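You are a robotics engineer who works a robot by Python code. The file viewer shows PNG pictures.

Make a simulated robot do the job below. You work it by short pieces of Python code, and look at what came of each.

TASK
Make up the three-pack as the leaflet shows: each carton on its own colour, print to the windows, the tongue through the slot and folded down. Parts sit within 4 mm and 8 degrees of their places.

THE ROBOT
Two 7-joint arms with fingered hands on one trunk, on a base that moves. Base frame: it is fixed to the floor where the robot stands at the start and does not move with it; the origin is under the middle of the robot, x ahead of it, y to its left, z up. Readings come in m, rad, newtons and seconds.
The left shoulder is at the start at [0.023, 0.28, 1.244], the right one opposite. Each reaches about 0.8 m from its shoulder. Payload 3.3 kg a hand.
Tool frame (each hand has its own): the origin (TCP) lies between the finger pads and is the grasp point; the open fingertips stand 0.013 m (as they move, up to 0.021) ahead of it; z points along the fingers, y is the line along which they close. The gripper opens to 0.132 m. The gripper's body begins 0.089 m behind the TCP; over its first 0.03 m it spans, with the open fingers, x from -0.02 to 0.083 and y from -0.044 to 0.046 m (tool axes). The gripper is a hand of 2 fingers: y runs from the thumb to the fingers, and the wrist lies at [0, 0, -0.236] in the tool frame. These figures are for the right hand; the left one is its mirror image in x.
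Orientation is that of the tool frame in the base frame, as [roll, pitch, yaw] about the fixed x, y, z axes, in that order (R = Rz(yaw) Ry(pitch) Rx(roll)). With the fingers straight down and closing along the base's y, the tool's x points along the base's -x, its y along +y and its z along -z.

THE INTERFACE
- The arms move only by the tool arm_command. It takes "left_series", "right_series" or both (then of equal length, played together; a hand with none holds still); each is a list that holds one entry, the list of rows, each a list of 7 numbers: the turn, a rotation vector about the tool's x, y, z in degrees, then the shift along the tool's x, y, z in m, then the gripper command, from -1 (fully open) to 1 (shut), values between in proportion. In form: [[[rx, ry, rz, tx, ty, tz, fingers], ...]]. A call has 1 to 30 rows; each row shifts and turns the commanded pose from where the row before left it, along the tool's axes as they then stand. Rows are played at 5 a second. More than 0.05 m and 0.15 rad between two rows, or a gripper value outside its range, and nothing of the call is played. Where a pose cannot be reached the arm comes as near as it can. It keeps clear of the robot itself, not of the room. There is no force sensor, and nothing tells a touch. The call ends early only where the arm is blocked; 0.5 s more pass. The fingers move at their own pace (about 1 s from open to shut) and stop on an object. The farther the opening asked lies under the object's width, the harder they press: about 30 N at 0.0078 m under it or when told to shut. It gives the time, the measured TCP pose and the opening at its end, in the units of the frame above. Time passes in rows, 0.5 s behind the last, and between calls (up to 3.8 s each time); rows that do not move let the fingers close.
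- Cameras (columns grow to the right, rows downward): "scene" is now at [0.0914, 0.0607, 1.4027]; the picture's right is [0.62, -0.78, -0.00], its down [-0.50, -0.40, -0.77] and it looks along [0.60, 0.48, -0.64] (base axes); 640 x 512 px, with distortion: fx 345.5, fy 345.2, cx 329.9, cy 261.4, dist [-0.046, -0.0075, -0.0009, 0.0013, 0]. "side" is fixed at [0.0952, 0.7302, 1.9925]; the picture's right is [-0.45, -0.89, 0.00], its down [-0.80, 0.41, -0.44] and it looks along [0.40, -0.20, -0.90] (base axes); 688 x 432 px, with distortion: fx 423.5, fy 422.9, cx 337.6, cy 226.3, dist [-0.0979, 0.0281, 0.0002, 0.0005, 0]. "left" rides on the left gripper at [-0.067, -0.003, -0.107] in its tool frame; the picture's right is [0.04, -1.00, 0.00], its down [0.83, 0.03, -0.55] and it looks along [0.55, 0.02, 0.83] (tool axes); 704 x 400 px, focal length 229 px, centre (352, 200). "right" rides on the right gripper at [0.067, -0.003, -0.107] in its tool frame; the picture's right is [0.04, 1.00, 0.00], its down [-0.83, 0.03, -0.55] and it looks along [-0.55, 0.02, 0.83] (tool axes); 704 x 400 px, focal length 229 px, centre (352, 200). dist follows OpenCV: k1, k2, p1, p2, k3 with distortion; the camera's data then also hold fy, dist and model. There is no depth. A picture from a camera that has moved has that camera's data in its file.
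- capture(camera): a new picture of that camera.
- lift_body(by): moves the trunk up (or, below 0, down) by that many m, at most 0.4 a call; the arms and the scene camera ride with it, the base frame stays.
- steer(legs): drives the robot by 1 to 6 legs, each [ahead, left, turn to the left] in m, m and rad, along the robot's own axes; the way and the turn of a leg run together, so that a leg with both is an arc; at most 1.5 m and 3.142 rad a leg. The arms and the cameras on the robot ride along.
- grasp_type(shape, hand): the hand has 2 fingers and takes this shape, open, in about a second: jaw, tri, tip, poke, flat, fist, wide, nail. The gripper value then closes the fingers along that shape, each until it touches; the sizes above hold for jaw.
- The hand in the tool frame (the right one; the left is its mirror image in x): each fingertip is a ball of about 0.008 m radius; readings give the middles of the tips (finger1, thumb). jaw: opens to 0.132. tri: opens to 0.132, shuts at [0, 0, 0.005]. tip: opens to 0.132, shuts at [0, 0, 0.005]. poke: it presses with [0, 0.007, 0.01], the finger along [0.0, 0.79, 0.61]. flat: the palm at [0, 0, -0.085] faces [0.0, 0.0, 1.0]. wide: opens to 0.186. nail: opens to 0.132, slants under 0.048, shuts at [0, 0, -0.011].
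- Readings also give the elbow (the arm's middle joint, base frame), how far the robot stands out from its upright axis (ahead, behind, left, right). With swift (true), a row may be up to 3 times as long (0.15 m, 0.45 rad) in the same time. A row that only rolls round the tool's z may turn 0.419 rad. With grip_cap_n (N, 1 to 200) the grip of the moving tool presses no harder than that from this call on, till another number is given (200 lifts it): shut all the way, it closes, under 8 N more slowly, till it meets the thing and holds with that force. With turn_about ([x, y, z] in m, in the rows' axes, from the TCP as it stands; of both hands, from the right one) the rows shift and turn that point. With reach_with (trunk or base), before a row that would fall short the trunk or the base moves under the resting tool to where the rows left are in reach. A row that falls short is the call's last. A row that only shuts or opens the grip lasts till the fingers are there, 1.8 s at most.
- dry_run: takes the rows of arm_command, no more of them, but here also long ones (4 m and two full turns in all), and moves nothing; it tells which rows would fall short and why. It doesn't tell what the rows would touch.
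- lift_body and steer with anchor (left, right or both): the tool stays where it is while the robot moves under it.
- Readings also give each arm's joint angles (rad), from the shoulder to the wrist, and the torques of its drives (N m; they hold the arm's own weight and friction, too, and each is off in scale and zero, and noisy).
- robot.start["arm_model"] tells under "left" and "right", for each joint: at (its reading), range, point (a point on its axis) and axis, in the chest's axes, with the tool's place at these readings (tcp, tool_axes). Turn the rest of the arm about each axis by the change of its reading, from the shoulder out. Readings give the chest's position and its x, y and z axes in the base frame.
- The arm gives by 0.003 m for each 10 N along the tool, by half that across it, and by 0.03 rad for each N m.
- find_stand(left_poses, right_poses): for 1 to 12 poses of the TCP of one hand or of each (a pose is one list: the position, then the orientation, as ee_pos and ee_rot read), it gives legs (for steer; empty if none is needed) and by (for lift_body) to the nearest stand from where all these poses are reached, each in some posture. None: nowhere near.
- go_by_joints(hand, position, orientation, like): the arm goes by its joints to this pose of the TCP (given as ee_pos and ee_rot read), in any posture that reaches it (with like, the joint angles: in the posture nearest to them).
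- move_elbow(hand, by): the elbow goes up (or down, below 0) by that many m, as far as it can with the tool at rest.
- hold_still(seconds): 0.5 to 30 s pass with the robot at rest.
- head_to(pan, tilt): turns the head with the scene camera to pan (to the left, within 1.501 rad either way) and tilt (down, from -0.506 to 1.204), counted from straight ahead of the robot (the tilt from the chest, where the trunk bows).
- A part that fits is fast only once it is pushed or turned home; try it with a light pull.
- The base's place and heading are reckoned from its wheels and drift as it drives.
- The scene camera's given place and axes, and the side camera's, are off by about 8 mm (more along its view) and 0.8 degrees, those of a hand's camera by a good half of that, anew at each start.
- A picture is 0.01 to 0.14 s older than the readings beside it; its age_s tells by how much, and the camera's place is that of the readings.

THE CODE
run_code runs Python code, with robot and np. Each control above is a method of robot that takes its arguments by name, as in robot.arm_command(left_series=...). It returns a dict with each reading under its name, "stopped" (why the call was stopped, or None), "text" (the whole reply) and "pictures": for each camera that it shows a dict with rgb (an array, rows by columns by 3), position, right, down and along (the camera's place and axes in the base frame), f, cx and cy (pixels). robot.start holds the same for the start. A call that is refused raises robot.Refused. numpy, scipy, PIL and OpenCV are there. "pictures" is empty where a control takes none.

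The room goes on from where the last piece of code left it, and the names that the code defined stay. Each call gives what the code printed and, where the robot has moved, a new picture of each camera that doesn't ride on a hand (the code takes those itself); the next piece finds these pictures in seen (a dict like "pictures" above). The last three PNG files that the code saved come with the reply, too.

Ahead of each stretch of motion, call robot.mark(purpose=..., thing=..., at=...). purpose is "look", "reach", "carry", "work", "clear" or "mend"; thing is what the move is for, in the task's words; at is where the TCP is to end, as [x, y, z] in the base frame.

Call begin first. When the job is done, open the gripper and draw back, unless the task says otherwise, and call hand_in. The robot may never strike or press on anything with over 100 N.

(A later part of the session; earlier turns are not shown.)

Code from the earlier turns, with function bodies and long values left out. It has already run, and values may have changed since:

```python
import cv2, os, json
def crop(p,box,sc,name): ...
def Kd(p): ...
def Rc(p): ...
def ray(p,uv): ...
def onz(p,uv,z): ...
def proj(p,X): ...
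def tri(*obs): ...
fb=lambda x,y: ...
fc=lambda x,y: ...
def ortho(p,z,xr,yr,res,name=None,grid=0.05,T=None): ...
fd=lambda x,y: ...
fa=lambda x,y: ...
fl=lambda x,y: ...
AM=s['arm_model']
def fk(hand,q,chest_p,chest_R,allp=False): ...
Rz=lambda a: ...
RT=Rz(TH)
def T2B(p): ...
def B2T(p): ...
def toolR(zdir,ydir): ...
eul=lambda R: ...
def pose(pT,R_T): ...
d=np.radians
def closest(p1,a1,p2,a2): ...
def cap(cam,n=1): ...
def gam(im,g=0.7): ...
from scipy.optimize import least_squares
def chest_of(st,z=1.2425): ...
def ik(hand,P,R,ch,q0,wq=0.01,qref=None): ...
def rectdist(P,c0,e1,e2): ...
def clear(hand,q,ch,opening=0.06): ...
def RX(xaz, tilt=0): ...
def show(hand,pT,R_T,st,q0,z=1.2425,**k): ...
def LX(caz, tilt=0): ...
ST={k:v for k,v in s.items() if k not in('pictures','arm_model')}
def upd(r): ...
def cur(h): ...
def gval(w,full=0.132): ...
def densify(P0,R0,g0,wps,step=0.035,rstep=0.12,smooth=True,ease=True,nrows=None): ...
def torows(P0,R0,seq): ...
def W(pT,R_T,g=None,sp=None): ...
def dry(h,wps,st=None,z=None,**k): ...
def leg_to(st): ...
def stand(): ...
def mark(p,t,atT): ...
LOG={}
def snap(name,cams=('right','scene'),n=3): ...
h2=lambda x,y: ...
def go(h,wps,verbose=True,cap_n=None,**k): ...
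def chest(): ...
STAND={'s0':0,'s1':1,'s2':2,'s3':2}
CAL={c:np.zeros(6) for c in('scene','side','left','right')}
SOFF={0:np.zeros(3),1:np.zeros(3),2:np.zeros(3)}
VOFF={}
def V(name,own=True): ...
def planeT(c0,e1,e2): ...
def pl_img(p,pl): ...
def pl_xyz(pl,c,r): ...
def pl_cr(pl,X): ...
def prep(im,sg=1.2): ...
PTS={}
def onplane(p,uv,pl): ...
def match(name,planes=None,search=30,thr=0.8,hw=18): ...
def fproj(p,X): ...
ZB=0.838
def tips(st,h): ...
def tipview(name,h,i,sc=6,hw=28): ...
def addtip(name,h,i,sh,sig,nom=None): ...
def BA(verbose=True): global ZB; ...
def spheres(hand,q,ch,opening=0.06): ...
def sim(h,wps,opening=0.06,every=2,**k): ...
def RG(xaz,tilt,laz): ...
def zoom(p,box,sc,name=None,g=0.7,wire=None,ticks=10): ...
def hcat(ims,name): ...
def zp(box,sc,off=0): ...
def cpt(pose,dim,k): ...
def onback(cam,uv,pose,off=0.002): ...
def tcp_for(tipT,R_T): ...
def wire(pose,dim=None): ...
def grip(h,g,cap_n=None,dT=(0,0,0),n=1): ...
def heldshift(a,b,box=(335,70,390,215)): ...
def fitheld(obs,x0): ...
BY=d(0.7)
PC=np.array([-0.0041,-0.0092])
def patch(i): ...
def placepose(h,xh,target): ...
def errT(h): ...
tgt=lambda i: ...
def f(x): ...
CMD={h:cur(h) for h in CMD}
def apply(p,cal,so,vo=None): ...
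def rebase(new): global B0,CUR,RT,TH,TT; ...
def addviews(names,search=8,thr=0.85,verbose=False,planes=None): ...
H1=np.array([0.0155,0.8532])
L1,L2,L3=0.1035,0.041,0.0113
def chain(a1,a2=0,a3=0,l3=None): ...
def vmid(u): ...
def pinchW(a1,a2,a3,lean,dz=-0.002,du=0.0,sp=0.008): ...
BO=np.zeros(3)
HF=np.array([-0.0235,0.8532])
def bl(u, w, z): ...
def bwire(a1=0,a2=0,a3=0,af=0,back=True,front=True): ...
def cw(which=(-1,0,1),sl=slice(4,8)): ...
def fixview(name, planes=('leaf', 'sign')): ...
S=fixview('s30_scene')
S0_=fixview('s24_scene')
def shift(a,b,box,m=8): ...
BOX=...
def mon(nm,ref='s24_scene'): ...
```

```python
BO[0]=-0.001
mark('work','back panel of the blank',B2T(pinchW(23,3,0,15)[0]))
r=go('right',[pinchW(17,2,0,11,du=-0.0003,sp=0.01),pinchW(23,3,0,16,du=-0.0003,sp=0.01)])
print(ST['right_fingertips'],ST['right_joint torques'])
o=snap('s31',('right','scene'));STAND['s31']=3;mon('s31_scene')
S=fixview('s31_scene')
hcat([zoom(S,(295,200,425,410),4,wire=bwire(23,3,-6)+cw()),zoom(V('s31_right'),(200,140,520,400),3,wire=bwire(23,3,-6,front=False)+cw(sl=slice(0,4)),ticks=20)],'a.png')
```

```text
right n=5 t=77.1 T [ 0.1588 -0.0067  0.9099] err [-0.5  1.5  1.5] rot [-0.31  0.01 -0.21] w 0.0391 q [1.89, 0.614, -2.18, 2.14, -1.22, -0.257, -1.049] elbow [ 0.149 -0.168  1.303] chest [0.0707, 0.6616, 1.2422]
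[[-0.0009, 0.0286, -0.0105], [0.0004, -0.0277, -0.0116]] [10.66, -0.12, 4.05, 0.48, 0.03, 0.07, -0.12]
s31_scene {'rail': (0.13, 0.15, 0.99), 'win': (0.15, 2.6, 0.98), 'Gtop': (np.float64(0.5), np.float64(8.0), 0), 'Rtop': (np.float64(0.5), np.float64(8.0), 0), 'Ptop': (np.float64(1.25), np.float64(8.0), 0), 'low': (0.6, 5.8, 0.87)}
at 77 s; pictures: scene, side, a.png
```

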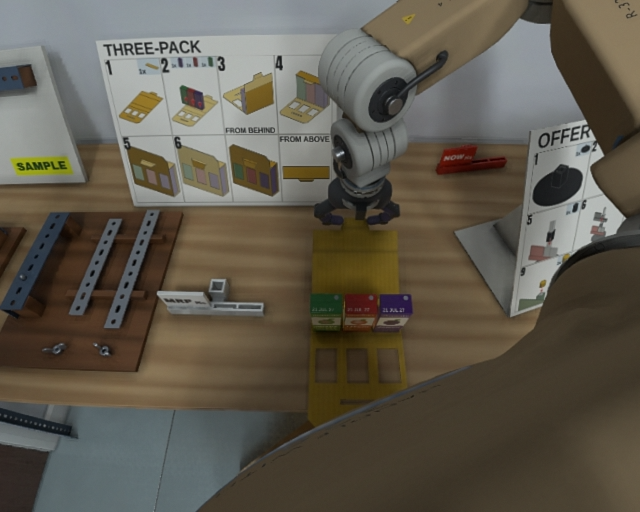

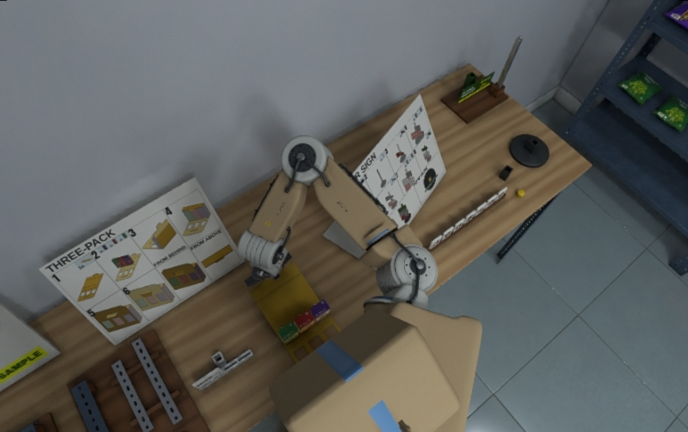

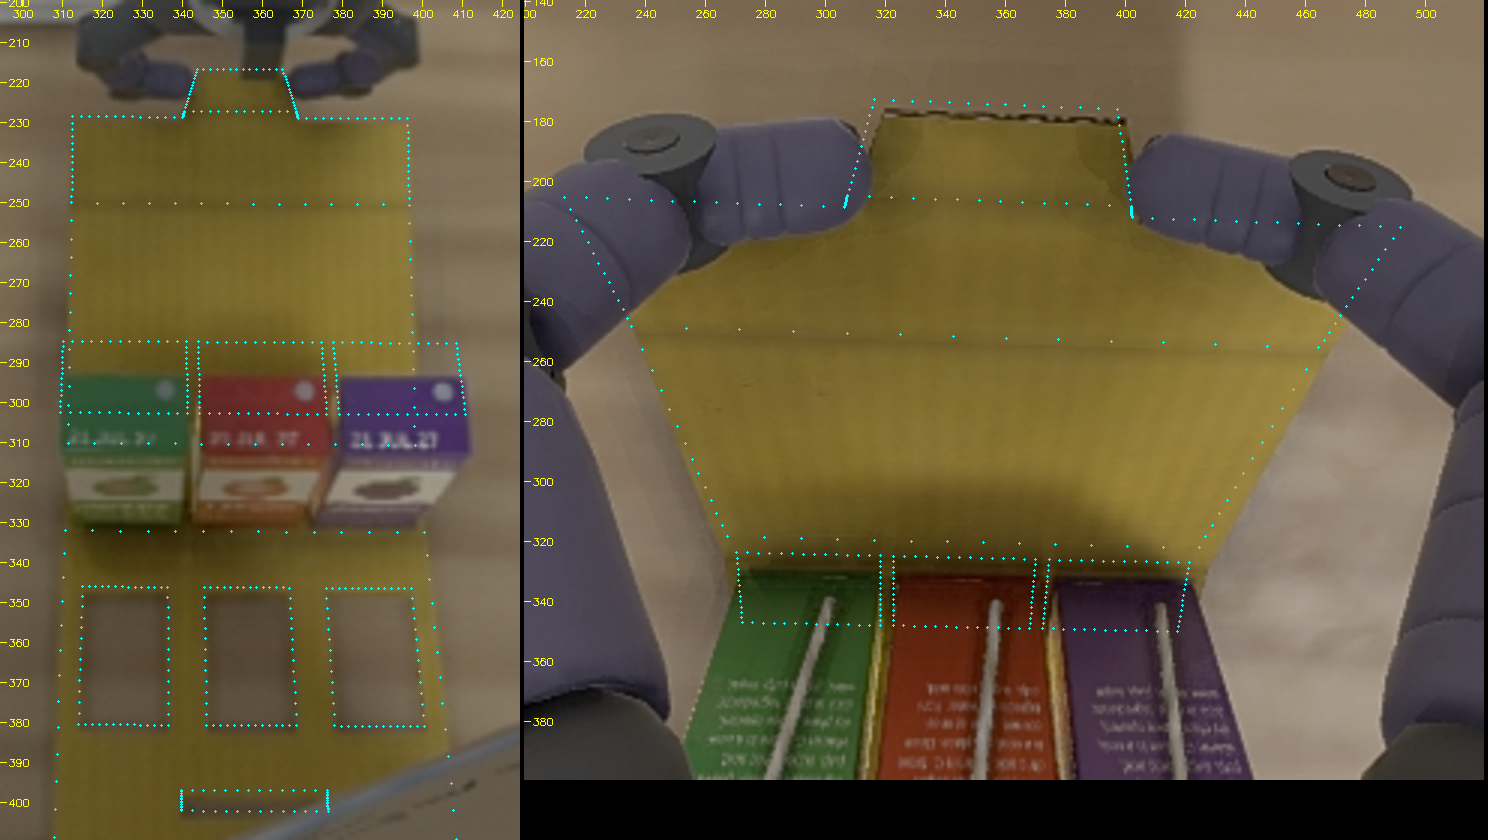

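```python
mark('mend','back panel of the blank',B2T(pinchW(9,2,0,14)[0]))
r=go('right',[pinchW(17,2,0,15,du=-0.0005,sp=0.01),pinchW(9,2,0,14,du=-0.0005,sp=0.01)])
o=snap('s32',('right','scene'));STAND['s32']=3;mon('s32_scene')
S=fixview('s32_scene')
hcat([zoom(S,(295,200,425,410),4,wire=bwire(9,2,0)+cw()),zoom(V('s32_right'),(200,140,520,400),3,wire=bwire(9,2,0,front=False)+cw(sl=slice(0,4)),ticks=20)],'a.png')
def HD(az,pitch,roll=0,h='left'):
    # hand pointing to azimuth az, pitched down by pitch; roll 0: camera below, y level
    z=np.array([np.cos(d(az))*np.cos(d(pitch)),np.sin(d(az))*np.cos(d(pitch)),-np.sin(d(pitch))])
    dn=np.array([-np.cos(d(az))*np.sin(d(pitch)),-np.sin(d(az))*np.sin(d(pitch)),-np.cos(d(pitch))])
    x=dn if h=='right' else -dn
    R=np.array([x,np.cross(z,x),z]).T;return R@Rz(d(roll))
F=(-0.41,0.03,22)
qn=np.array([1.6,0.5,1.6,1.8,-0.8,0.3,-1.5])
for nm,p,R in [('pre',[-0.04,0.10,1.03],HD(-30,50)),('press',[-0.004,0.04,0.958],HD(-28,45))]:
    print(nm,'flip',end=' ');show('left',p,R,F,np.array(ST['left_joint angles']));print(nm,'norm',end=' ');show('left',p,R,F,qn)
print(dry('left',[W([-0.04,0.10,1.03],HD(-30,50)),W([-0.004,0.04,0.958],HD(-28,45))],F,1.2425))
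```

```text
right n=5 t=78.7 T [ 0.1687 -0.007   0.8738] err [-1.5  1.   2.6] rot [-0.42 -0.1  -0.17] w 0.0234 q [1.785, 0.628, -2.203, 2.009, -1.134, -0.29, -1.185] elbow [ 0.152 -0.167  1.28 ] chest [0.0705, 0.6615, 1.2422]
s32_scene {'rail': (0.13, 0.09, 0.99), 'win': (0.02, 2.56, 0.98), 'Gtop': (0.21, 2.79, 0.91), 'Rtop': (0.4, 2.88, 0.88), 'Ptop': (0.57, 2.76, 0.94), 'low': (0.34, 2.71, 0.97)}
pre flip [-1.12  2.54  1.07  2.29 -0.34 -0.26  0.57] err 0.103 0.284 elbow [-0.33  0.53  1.34] {'sign': (0.433, 29), 'leaf': (0.354, 24), 'wall': (0.51, 24)}
pre norm [ 1.53 -0.37  2.54  0.06 -1.44  1.98 -0.41] err 0.315 0.935 elbow [-0.2   0.32  1.2 ] {'sign': (0.513, 11), 'leaf': (0.289, 24), 'wall': (0.403, 14)}
press flip [-1.12  2.54  0.92  2.29 -0.15 -0.27  0.46] err 0.193 0.300 elbow [-0.33  0.53  1.33] {'sign': (0.436, 29), 'leaf': (0.347, 24), 'wall': (0.512, 24)}
press norm [ 1.42 -0.37  2.54  0.06 -1.44  1.98 -0.39] err 0.369 1.084 elbow [-0.21  0.32  1.18] {'sign': (0.506, 11), 'leaf': (0.288, 25), 'wall': (0.405, 14)}
left hand would fall short: row 1, 2 (row 1: joint 1, 2 at its end (1 is at the shoulder); short by 0.16 m and 0.838 rad; another posture of the arm reaches the last pose; with reach_with the robot looks for a place from which the rows are in reach)
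left fingertips at the last pose, as now bent (base frame): [[0.434, 0.753, 0.956], [0.444, 0.902, 0.956]]
at 79 s; pictures: scene, side, a.png
```

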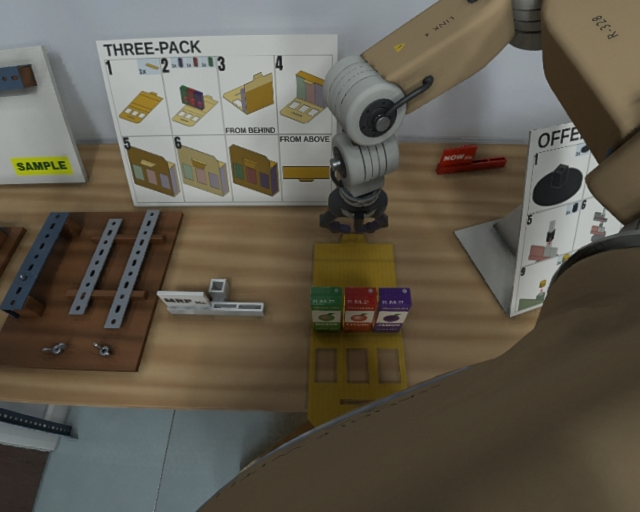

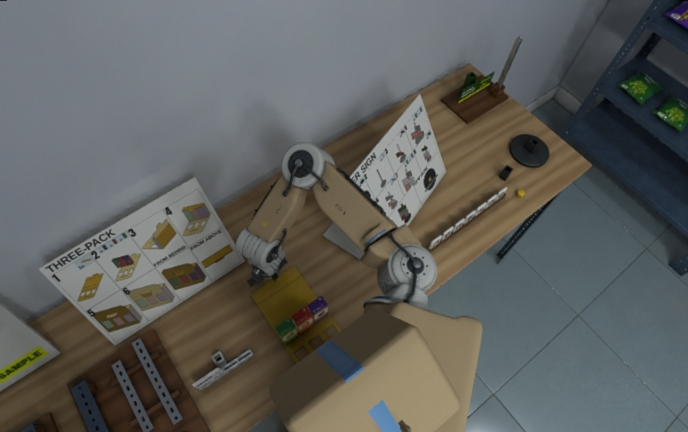

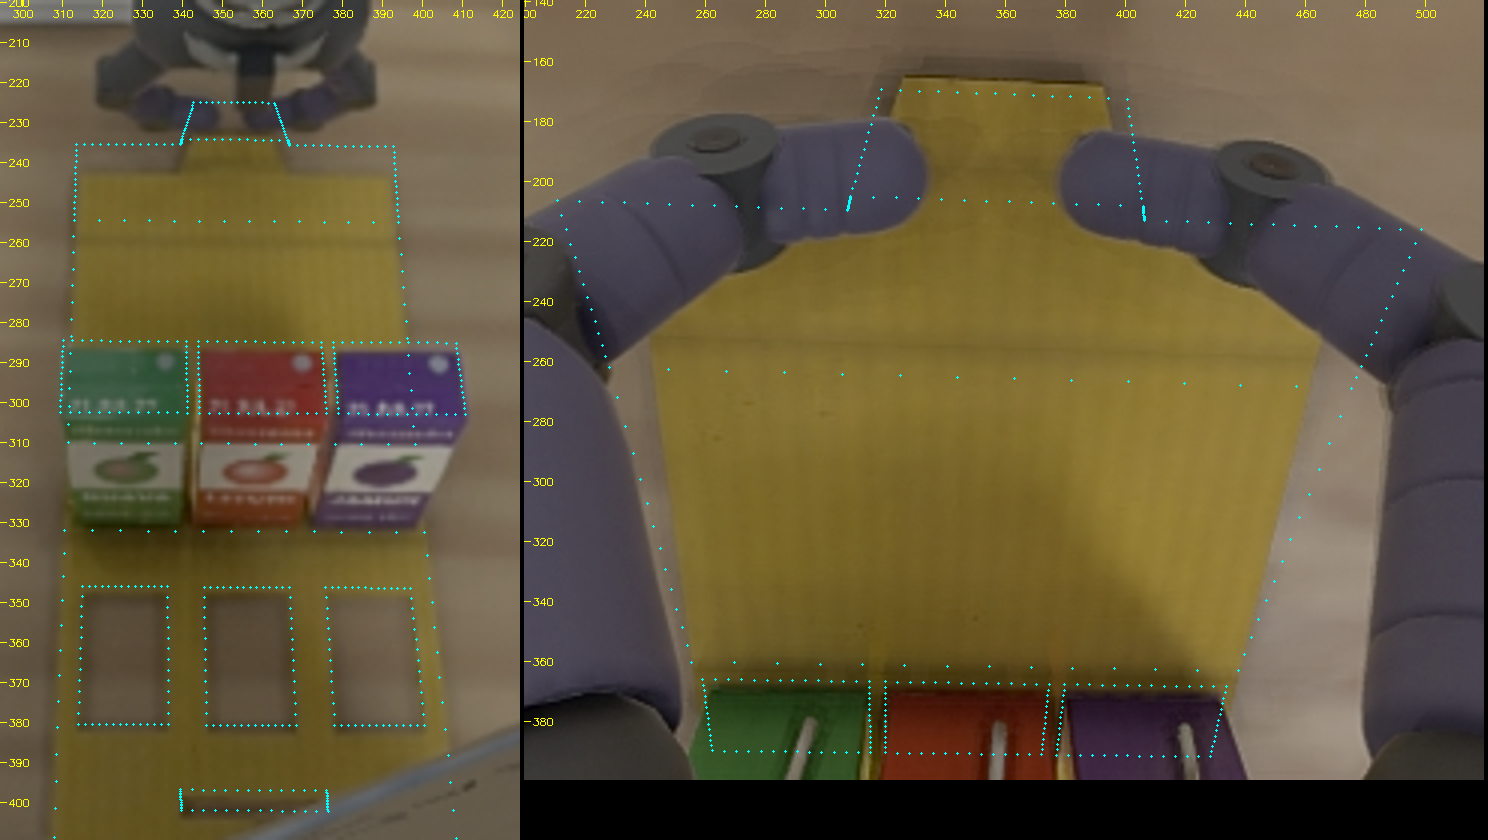

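```python
BO[:]=[-0.004,-0.0003,0]
o=snap('s32',('right','scene','side'));S=fixview('s32_scene');R=V('s32_right')
hcat([zoom(S,(295,220,425,420),5,wire=bwire(0,0,0)+cw()),zoom(R,(220,150,490,400),4,wire=bwire(0,0,0,front=False)+cw(sl=slice(0,4)),ticks=20)],'a.png')
for nm in('s19_right','s20_right','s21_right','s22_right','s23_right','s11_right','s12_right','s13_right','s14_right','s15_right','s8_right','s9_right','s10_right','s5_right','s6_right','s7_right'):
    print(nm,LOG[nm]['st']['right_joint torques'],LOG[nm]['st']['right_joint angles'])
```

```text
s19_right [14.44, -2.35, 3.76, -1.97, -0.14, -0.23, -0.03] [2.021, 0.609, -2.346, 1.264, -1.21, 0.192, -1.478]
s20_right [15.83, -0.47, 3.16, -1.96, -0.06, -0.28, -0.06] [1.827, 0.548, -2.267, 0.976, -1.176, 0.183, -1.634]
s21_right [12.48, 2.21, 3.89, -1.12, -0.46, 0.35, -0.09] [2.007, 0.072, -2.035, 1.963, -1.22, 0.464, 0.846]
s22_right [11.6, 1.46, 3.93, -0.82, -0.48, 0.27, -0.05] [1.993, 0.024, -2.04, 2.014, -1.251, 0.407, 0.974]
s23_right [11.58, 2.08, 3.89, -0.57, -0.44, 0.18, -0.05] [1.983, 0.024, -2.044, 2.019, -1.248, 0.394, 0.981]
s11_right [12.11, 1.53, 3.64, -1.7, -0.02, -0.07, -0.03] [2.169, 0.148, -2.258, 1.883, -0.845, 0.384, -1.381]
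s12_right [12.87, 1.91, 3.76, -1.14, -0.17, -0.03, -0.07] [2.056, 0.168, -2.215, 1.861, -0.911, 0.293, -1.401]
s13_right [13.34, 2.86, 5.03, -1.15, -0.06, -0.09, -0.07] [1.923, -0.115, -1.908, 1.562, -1.196, 0.332, 0.627]
s14_right [13.0, 2.94, 4.73, -1.22, -0.18, -0.13, -0.02] [1.925, -0.22, -1.941, 1.513, -1.216, 0.286, 0.639]
s15_right [12.33, 2.81, 4.34, -1.31, -0.15, -0.04, -0.07] [1.915, -0.227, -1.946, 1.506, -1.213, 0.279, 0.639]
s8_right [12.82, 3.08, 5.1, -1.53, 0.47, -0.25, -0.09] [1.997, -0.037, -1.972, 1.686, -0.88, 0.162, 0.737]
s9_right [13.83, 2.29, 5.16, -0.99, 0.35, -0.16, -0.05] [1.897, -0.054, -2.023, 1.642, -0.838, 0.11, 0.679]
s10_right [12.87, 1.91, 4.89, -1.27, 0.32, -0.1, -0.08] [1.888, -0.056, -2.026, 1.641, -0.836, 0.103, 0.677]
s5_right [13.79, -1.56, 3.01, -1.71, 0.03, -0.24, -0.09] [1.852, 0.803, -2.327, 0.906, -1.203, 0.185, 1.518]
s6_right [12.78, -1.71, 3.38, -1.62, 0.14, -0.25, -0.02] [1.848, 0.805, -2.325, 0.906, -1.199, 0.185, 1.518]
s7_right [13.34, -3.09, 2.97, -2.26, -0.09, -0.22, -0.09] [1.922, 0.799, -2.321, 0.906, -1.278, 0.194, 1.494]
at 79 s; pictures: a.png
```

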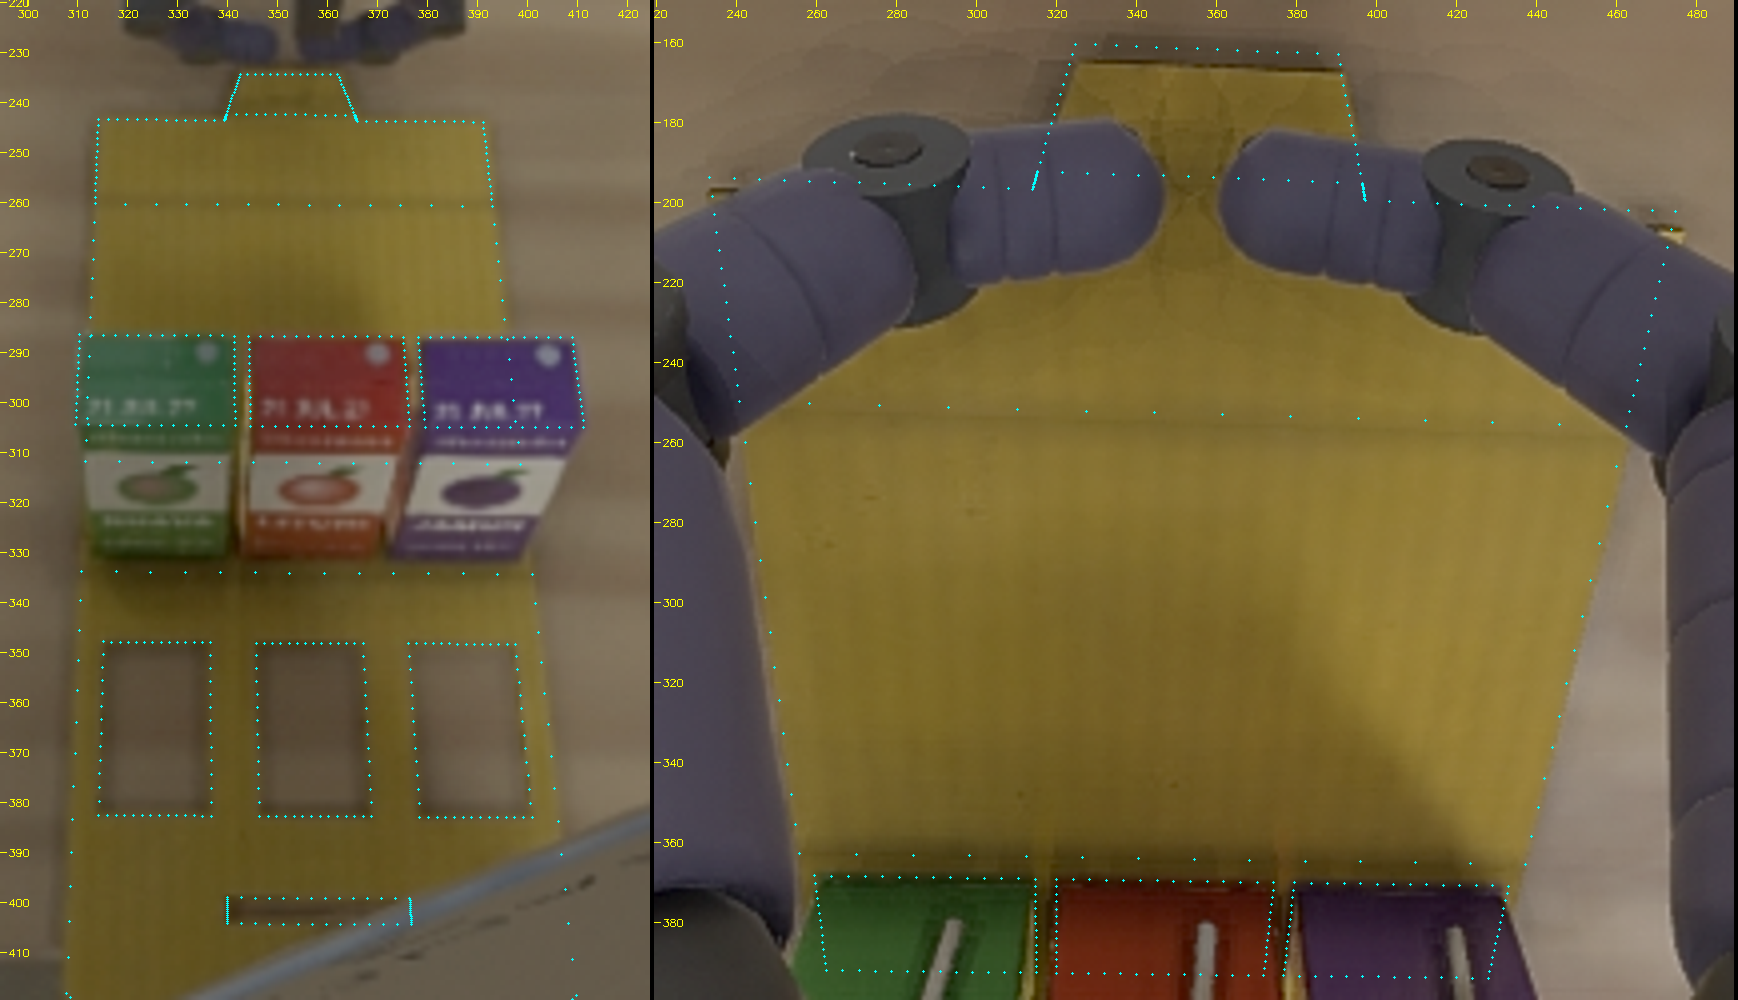

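```python
za=zp((220,150),4,654)
hcat([zoom(S,(305,225,400,270),12,g=0.8),zoom(V('s24_scene'),(305,225,400,270),12,g=0.8)][:1],'a.png')
def cpts(a1,a2,a3):
    p2,p3,p4=chain(a1,a2,a3,0.0193);pe=p2+(p3-p2)*(0.0382/L2);hw=0.0733
    b=lambda p,w:bl(p[0],w,p[1]+0.0006*np.cos(d(a1)))
    return dict(tL=b(p4,0.0189),tR=b(p4,-0.0189),lL=b(pe,hw),lR=b(pe,-hw),hL=b(p2,hw),hR=b(p2,-hw),bL=b(pe,0.0252),bR=b(pe,-0.0252),kL=b(p3,0.0245),kR=b(p3,-0.0245))
ob=dict(tL=(1076,65),tR=(1343,73),lL=(708,191),lR=(1685,231),hL=(748,412),hR=(1626,440))
def f(x):
    BO[0]=x[2];c=cpts(x[0],x[1],0);return np.r_[np.concatenate([proj(R,c[k])[0]-za(*p) for k,p in ob.items()]),(x[2]+0.004)/0.0005,x[1]/3]
r=least_squares(f,[0.5,0,-0.004],x_scale=[1,1,.001]);print(r.x,r.fun.round(1));BO[0]=-0.004
print(shift(LOG['s24_scene'],LOG['s32_scene'],(310,237,338,248)),shift(LOG['s24_scene'],LOG['s32_scene'],(368,237,396,248)))
BO[0]=0;p0=proj(S,cpts(0,0,0)['lL'])[0];BO[0]=-0.004
for a in(0,1,2): print(a,proj(S,cpts(a,0,0)['lL'])[0]-p0)
```

```text
[-0.0421  3.533  -0.0056] [-1.2 -1.3 -0.5 -0.6 -1.8  0.5 -0.7 -0.9 -2.5 -0.5 -0.3 -1.2 -3.1  1.2]
(0.46, 1.35, 0.92) (1.2, 1.33, 0.93)
0 [-0.0903  1.7027]
1 [-0.1371  0.9507]
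2 [-0.1849  0.2127]
at 79 s; pictures: a.png
```

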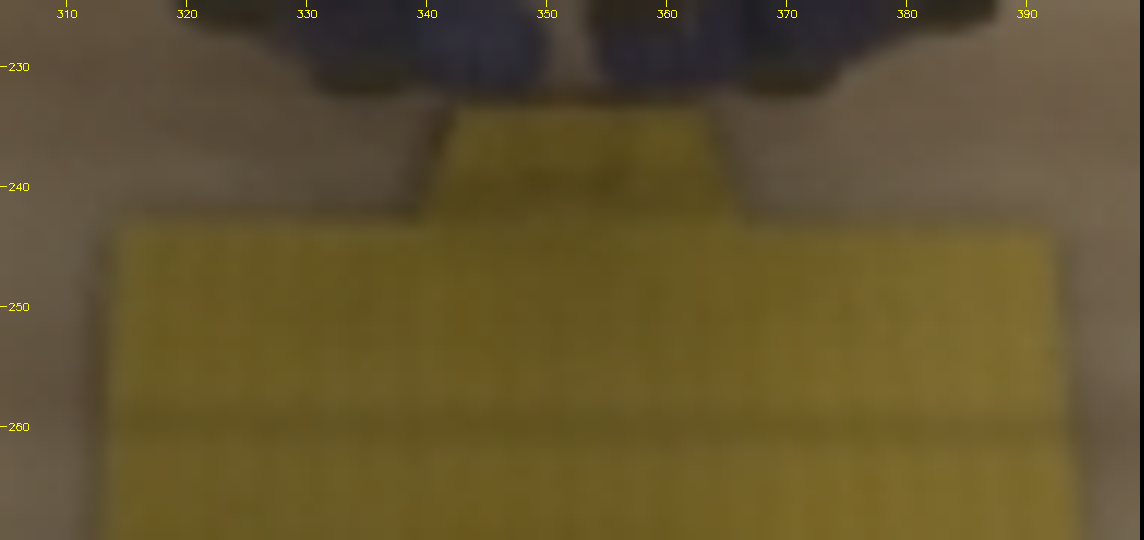

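```python
rng=np.random.default_rng(0)
def bodyclear(hand,q,ch,opening=0.0):
    S=spheres(hand,q,ch,opening)[3:];X=(np.array([T2B(p) for p in S[:,:3]])-ch[0])@ch[1]
    def box(lo,hi): return np.linalg.norm(np.maximum(np.maximum(np.array(lo)-X,X-np.array(hi)),0),axis=1)-S[:,3]
    a=np.minimum(box([-0.125,-0.2,-0.25],[0.105,0.2,0.07]),box([-0.09,-0.1,-0.62],[0.085,0.1,-0.43]));a=np.minimum(a,box([-0.12,-0.11,0.07],[0.12,0.11,0.3]))
    return round(float(a.min()),3),int(a.argmin())+3
def multi(hand,pT,R_T,st,z=1.2425,n=25,top=5):
    ch=chest_of(st,z);rg=np.array(AM[hand]['range']);out=[]
    for i in range(n):
        q,ep,er=ik(hand,T2B(pT),RT@R_T,ch,rng.uniform(rg[:,0],rg[:,1]),wq=0.01,qref=rg.mean(1))
        if ep<0.002 and er<0.01 and not any(np.abs(q-o).max()<0.15 for o in out): out.append(q)
    out.sort(key=lambda q:-np.minimum(q-rg[:,0],rg[:,1]-q).min())
    for q in out[:top]: print('  ',q.round(2),'margin %.2f'%np.minimum(q-rg[:,0],rg[:,1]-q).min(),'elbow',B2T(fk(hand,q,*ch,True)[2][3]).round(2),'body',bodyclear(hand,q,ch))
    return out
for F in [(-0.41,0.03,22),(-0.41,0.0,15)]:
  for az,pt in [(-28,45),(-45,35),(-60,35)]:
    print(F,az,pt);multi('left',[-0.012,0.04,0.958],HD(az,pt),F,n=12)
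```

```text
(-0.41, 0.03, 22) -28 45
   [ 0.9  -0.14 -1.09  1.66 -1.18 -1.09  0.13] margin 0.26 elbow [-0.26  0.33  1.07] body (0.004, 3)
(-0.41, 0.03, 22) -45 35
   [ 0.88  0.11 -1.18  1.74 -0.75 -0.69 -0.37] margin 0.51 elbow [-0.28  0.39  1.06] body (0.036, 3)
(-0.41, 0.03, 22) -60 35
   [ 0.99  0.13 -1.18  1.58 -0.84 -0.32 -0.5 ] margin 0.53 elbow [-0.27  0.4   1.09] body (0.045, 3)
(-0.41, 0.0, 15) -28 45
   [ 0.29 -0.26 -0.51  1.91 -0.88 -1.48 -0.88] margin 0.14 elbow [-0.34  0.22  0.98] body (-0.052, 4)
   [ 1.    0.06 -1.14  1.85 -1.34 -1.04  0.49] margin 0.12 elbow [-0.22  0.34  1.09] body (0.036, 3)
(-0.41, 0.0, 15) -45 35
   [ 0.83  0.31 -1.09  1.93 -0.78 -0.73 -0.3 ] margin 0.59 elbow [-0.27  0.4   1.06] body (0.065, 3)
(-0.41, 0.0, 15) -60 35
   [ 0.93  0.34 -1.1   1.77 -0.86 -0.36 -0.44] margin 0.61 elbow [-0.25  0.41  1.08] body (0.074, 3)
at 79 s; pictures: none, as the robot has not moved
```

```python
F=(-0.39,0.035,23)
q=np.array(ST['right_joint angles'])
for p,l in[([0.166,-0.007,0.847],3),([0.12,-0.007,0.955],25),([0.03,-0.007,1.0],20),([-0.03,-0.007,0.96],0),([0.17,-0.007,0.90],-10)]:
    q=show('right',p,RX(0,-l),F,q);print('   ',bodyclear('right',q,chest_of(F)))
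mark('reach','cartons (to hold them down)',[-0.015,0.04,0.958])
lg=leg_to(F);print(lg)
r=upd(robot.steer(legs=[lg],anchor='right'));print(r['stopped'],stand(),B2T(r['right_ee_pos']),r['right_joint angles'],r['right_gripper_width'],r['time'])
CMD={h:cur(h) for h in CMD}
o=snap('s33',('right','scene','left'));STAND['s33']=4;SOFF[4]=np.zeros(3)
addviews(['s33_scene'],search=16,planes=['leaf','sign']);addviews(['s33_scene'],planes=['leaf','sign'])
print(SOFF[4]*[1000,1000,57.3]);rebase(4);print(stand(),B2T(ST['left_ee_pos']))
crop(gam(o['left']['rgb']),(0,0,704,400),2,'a.png')
```

```text
[ 1.68  0.23 -2.34  1.1  -0.9   0.34 -1.77] err 0.000 0.000 elbow [ 0.02 -0.14  1.25] {'sign': (0.133, 8), 'leaf': (0.058, 22), 'wall': (0.212, 22)}
    (0.079, 3)
[ 2.02  0.31 -2.26  1.92 -1.08 -0.19 -1.2 ] err 0.000 0.000 elbow [ 0.01 -0.17  1.35] {'sign': (0.168, 31), 'leaf': (0.147, 24), 'wall': (0.308, 23)}
    (0.081, 3)
[ 2.19  0.27 -2.12  2.23 -1.16 -0.01 -0.89] err 0.000 0.000 elbow [-0.01 -0.16  1.4 ] {'sign': (0.184, 31), 'leaf': (0.248, 24), 'wall': (0.386, 23)}
    (0.07, 3)
[ 2.06  0.36 -2.11  2.15 -1.04  0.19 -1.03] err 0.000 0.000 elbow [ 0.01 -0.18  1.36] {'sign': (0.201, 31), 'leaf': (0.273, 22), 'wall': (0.393, 5)}
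    (0.085, 3)
[ 1.65  0.04 -2.54  0.58 -1.07  0.96 -2.06] err 0.001 0.010 elbow [ 0.01 -0.09  1.24] {'sign': (0.163, 8), 'leaf': (0.053, 22), 'wall': (0.185, 22)}
    (0.058, 3)
[-0.049137146272678, 0.04775811241796587, -0.24321417697233294]
None (np.float64(-0.3874), np.float64(0.0357), np.float64(22.95)) [ 0.1703 -0.0066  0.8721] [1.719, 0.347, -2.166, 1.408, -1.019, -0.037, -1.679] 0.0 82.1
s33_scene {'blank': 0, 'sign': 16, 'leaf': 44}
s33_scene {'blank': 0, 'sign': 16, 'leaf': 44}
[-1.0418 -0.0491  0.0043]
(np.float64(-0.3885), np.float64(0.0358), np.float64(22.96)) [-0.2173  0.4771  1.1474]
at 82 s; pictures: scene, side, a.png
```

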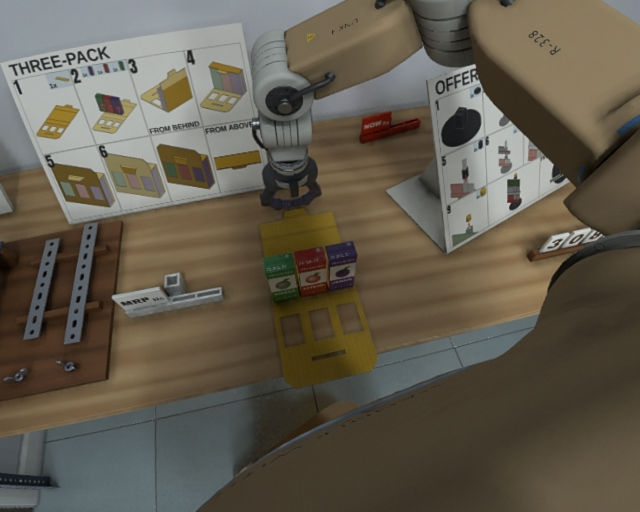

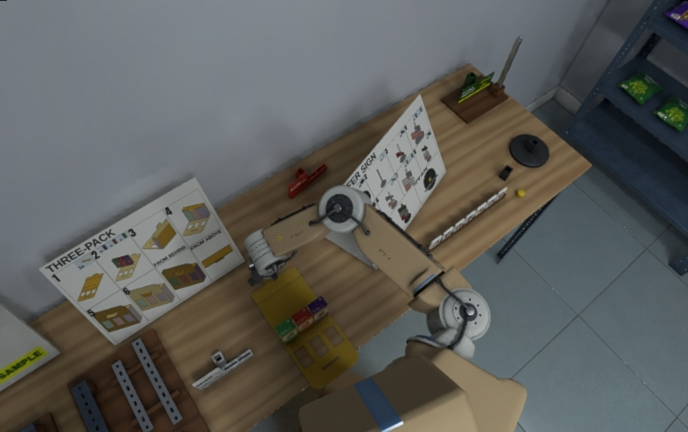

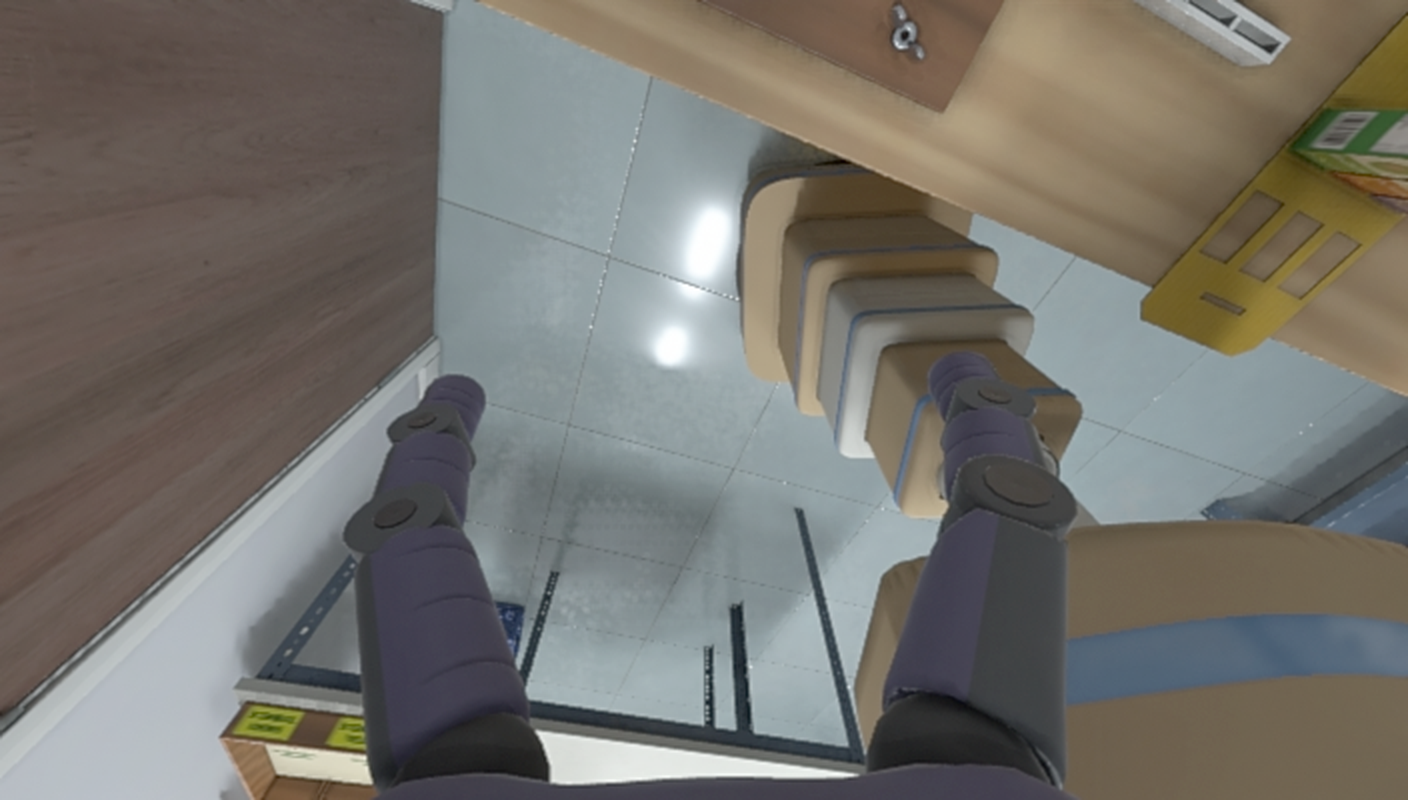

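```python
ch=chest();q0=np.array(ST['left_joint angles'])
Rpre=HD(-42,38);ppre=np.array([-0.075,0.125,1.02])
Rpr=HD(-36,38);ppr=np.array([-0.02,0.042,0.962])
for qref in [np.array([1.0,0.2,-1.2,1.8,-0.8,-0.5,-0.4]),np.array([1.5,0.3,-1.7,1.8,-0.8,-0.5,-0.4])]:
    q1,ep,er=ik('left',T2B(ppre),RT@Rpre,ch,qref);q2,ep2,er2=ik('left',T2B(ppr),RT@Rpr,ch,q1)
    print(q1.round(2),ep,er,bodyclear('left',q1,ch),q2.round(2),ep2,bodyclear('left',q2,ch))
    for t in np.linspace(0,1,9):
        q=q0+(q1-q0)*t;P,R,pts,_=fk('left',q,*ch,True);print('  ',B2T(P).round(3),'elbow',B2T(pts[3]).round(2),'wrist',B2T(pts[5]).round(2),bodyclear('left',q,ch,0.13))
```

```text
[ 1.19  0.39 -1.23  2.3  -1.11 -0.67  0.37] 3.891353012548516e-05 0.00030020379918057634 (0.085, 14) [ 1.1   0.08 -1.45  1.9  -0.77 -0.89  0.11] 2.310684553876337e-05 (0.043, 3)
   [-0.222  0.473  1.149] elbow [-0.44  0.48  1.48] wrist [-0.22  0.47  1.39] (0.122, 3)
   [-0.239  0.538  1.134] elbow [-0.51  0.52  1.44] wrist [-0.29  0.54  1.37] (0.152, 3)
   [-0.247  0.567  1.092] elbow [-0.56  0.55  1.37] wrist [-0.33  0.58  1.31] (0.175, 3)
   [-0.231  0.556  1.038] elbow [-0.57  0.57  1.3 ] wrist [-0.34  0.59  1.25] (0.19, 3)
   [-0.19   0.507  0.993] elbow [-0.55  0.58  1.22] wrist [-0.31  0.56  1.19] (0.191, 3)
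   [-0.136  0.427  0.971] elbow [-0.5   0.58  1.16] wrist [-0.27  0.5   1.15] (0.178, 3)
   [-0.091  0.328  0.975] elbow [-0.42  0.56  1.13] wrist [-0.23  0.42  1.14] (0.151, 3)
   [-0.068  0.222  0.997] elbow [-0.34  0.53  1.12] wrist [-0.21  0.33  1.15] (0.119, 3)
   [-0.075  0.125  1.02 ] elbow [-0.27  0.48  1.14] wrist [-0.21  0.25  1.17] (0.085, 14)
[ 1.48  0.43 -1.59  2.3  -0.77 -0.64  0.41] 2.8353686578387745e-05 0.0002238344739821364 (0.085, 14) [ 1.34  0.06 -1.7   1.91 -0.62 -0.82  0.32] 1.3823936664396831e-05 (0.049, 3)
   [-0.222  0.473  1.149] elbow [-0.44  0.48  1.48] wrist [-0.22  0.47  1.39] (0.122, 3)
   [-0.237  0.54   1.138] elbow [-0.52  0.51  1.44] wrist [-0.29  0.55  1.37] (0.152, 3)
   [-0.239  0.567  1.098] elbow [-0.57  0.55  1.37] wrist [-0.33  0.58  1.31] (0.175, 3)
   [-0.212  0.552  1.05 ] elbow [-0.58  0.57  1.3 ] wrist [-0.34  0.59  1.25] (0.19, 3)
   [-0.16   0.496  1.014] elbow [-0.55  0.58  1.23] wrist [-0.31  0.55  1.19] (0.192, 3)
   [-0.102  0.407  1.003] elbow [-0.49  0.59  1.18] wrist [-0.26  0.49  1.16] (0.178, 3)
   [-0.064  0.301  1.012] elbow [-0.41  0.57  1.16] wrist [-0.22  0.41  1.16] (0.153, 3)
   [-0.057  0.2    1.023] elbow [-0.33  0.54  1.17] wrist [-0.2   0.32  1.16] (0.124, 14)
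   [-0.075  0.125  1.02 ] elbow [-0.26  0.5   1.21] wrist [-0.21  0.25  1.17] (0.085, 14)
at 82 s; pictures: none, as the robot has not moved
```

```python
mark('reach','cartons (to hold them down)',ppr)
r=upd(robot.go_by_joints(hand='left',position=[float(x) for x in T2B(ppre)],orientation=[float(x) for x in eul(RT@Rpre)],like=[float(x) for x in q1]))
print(r['stopped'],r['time'],B2T(r['left_ee_pos']),r['left_joint angles'],B2T(r['left_elbow']),B2T(r['right_ee_pos']),r['chest position'])
CMD['left']=(T2B(ppre),RT@Rpre)
o=snap('s34',('left','scene'));STAND['s34']=4
crop(gam(o['left']['rgb']),(0,0,704,400),2,'a.png')
```

```text
Traceback (most recent call last):
  File "code69", line 3, in <module>
    r=upd(robot.go_by_joints(hand='left',position=[float(x) for x in T2B(ppre)],orientation=[float(x) for x in eul(RT@Rpre)],like=[float(x) for x in q1]))
          ~~~~~~~~~~~~~~~~~~^^^^^^^^^^^^^^^^^^^^^^^^^^^^^^^^^^^^^^^^^^^^^^^^^^^^^^^^^^^^^^^^^^^^^^^^^^^^^^^^^^^^^^^^^^^^^^^^^^^^^^^^^^^^^^^^^^^^^^^^^^^^^
Refused: it found no way there; nothing moved
at 82 s; pictures: scene, side
```

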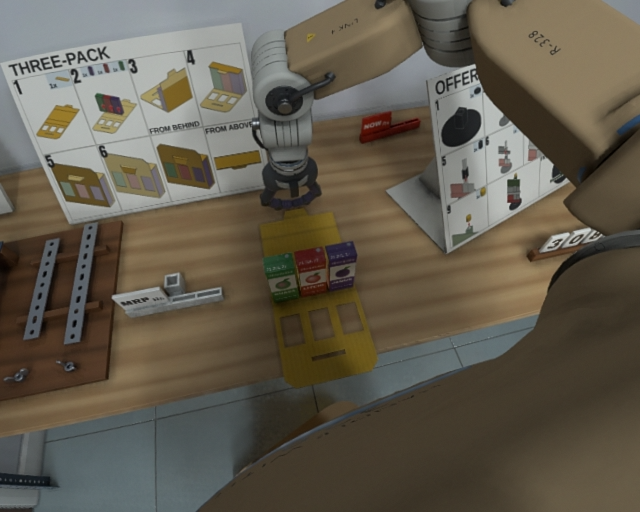

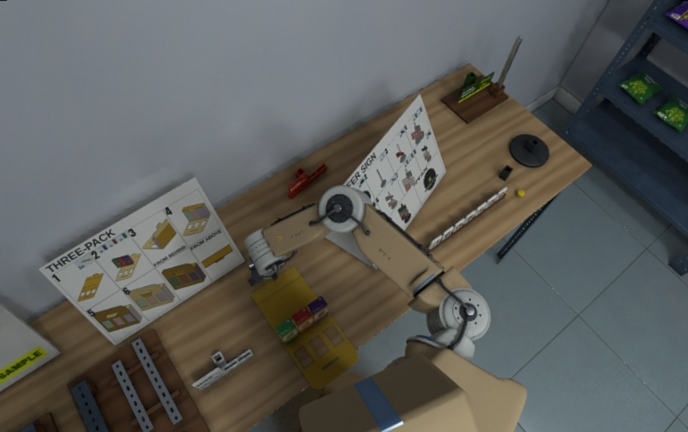

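```python
wp=[]
for t in np.linspace(0,1,9)[1:]:
    P,R=fk('left',q0+(q1-q0)*t,*ch);wp.append((P,R,None))
wp.append(W(ppr+[0,0,0.015],Rpr))
seq=densify(*CMD['left'],-1,wp,step=0.045,rstep=0.14);print(len(seq))
print(robot.dry_run(left_series=[torows(*CMD['left'],seq[:30])])['text'])
print(dry('left',[W(ppre,Rpre),W(ppr,Rpr)]))
for p,R in[(ppre,Rpre),(ppr,Rpr)]:
    print(robot.find_stand(left_poses=[[float(x) for x in pose(p,R)]])['text'])
```

```text
27
every row is in reach
left fingertips at the last pose, as now bent (base frame): [[0.33, 0.66, 0.975], [0.397, 0.793, 0.975]]
left hand would fall short: row 1, 2 (row 1: joint 1, 2 at its end (1 is at the shoulder); short by 0.064 m and 0.332 rad; another posture of the arm reaches the last pose; with reach_with the robot looks for a place from which the rows are in reach)
left fingertips at the last pose, as now bent (base frame): [[0.33, 0.66, 0.96], [0.397, 0.793, 0.96]]
legs: []
by: 0.0
legs: []
by: 0.0
at 82 s; pictures: scene, side
```

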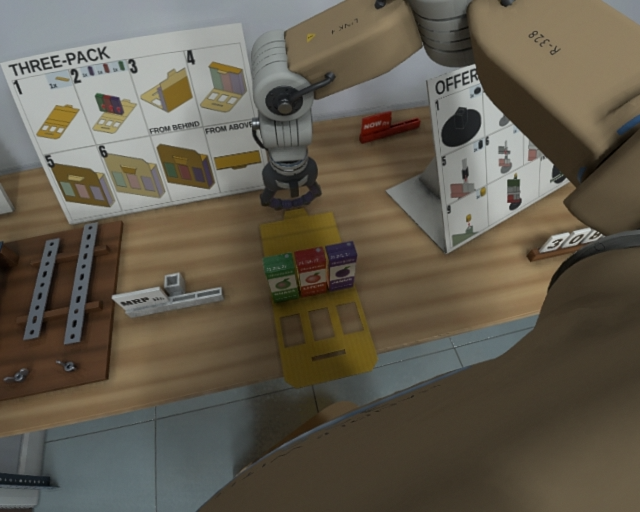

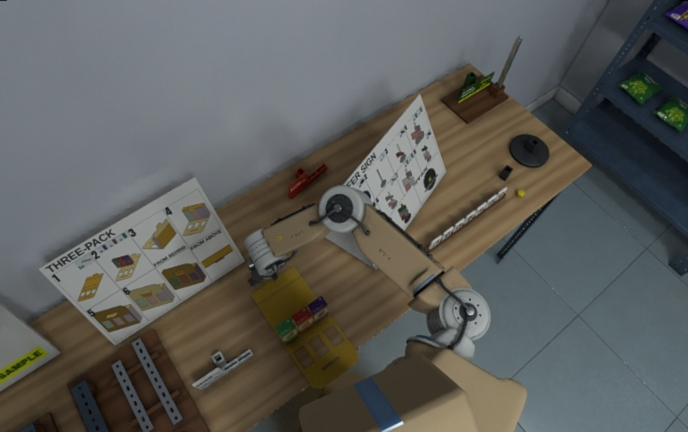

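```python
wp=[]
ts=np.linspace(0,1,9)[1:]
for t in ts:
    P,R=fk('left',q0+(q1-q0)*t,*ch);wp.append((P,R,float(np.clip(-1+2*(t-0.2)/0.6,-1,1))))
wp.append(W(ppr+[-0.008,0.008,0.02],Rpr,1.0,0.03))
mark('reach','cartons (to hold them down)',ppr)
r=go('left',wp,step=0.045,rstep=0.14,cap_n=8)
print(ST['left_fingertips'],B2T(tips(ST,'left')),B2T(ST['right_ee_pos']),ST['left_joint torques'])
o=snap('s34',('left','scene','right'));STAND['s34']=4
S=fixview('s34_scene')
zoom(V('s34_left'),(0,0,704,400),2,'a.png',wire=bwire()+cw(sl=slice(0,12)),ticks=50)
zoom(S,(220,190,400,400),5,'b.png',wire=bwire()+cw(),ticks=20)
```

```text
left n=27 t=88.7 T [-0.0312  0.0482  0.9816] err [-3.2 -1.8 -0.4] rot [ 0.17 -0.22 -0.17] w 0.0 q [1.052, 0.066, -1.309, 1.983, -1.005, -0.949, 0.227] elbow [-0.239  0.395  1.1  ] chest [0.0055, 0.6655, 1.2417]
[[0.0006, 0.0073, 0.0052], [0.0003, -0.006, 0.0052]] [[-0.0319  0.0396  0.9788]
 [-0.0242  0.0505  0.9787]] [ 0.169  -0.0079  0.8728] [11.08, -2.62, 5.18, 1.31, 0.81, -0.27, -0.03]
at 89 s; pictures: scene, side, a.png, b.png
```

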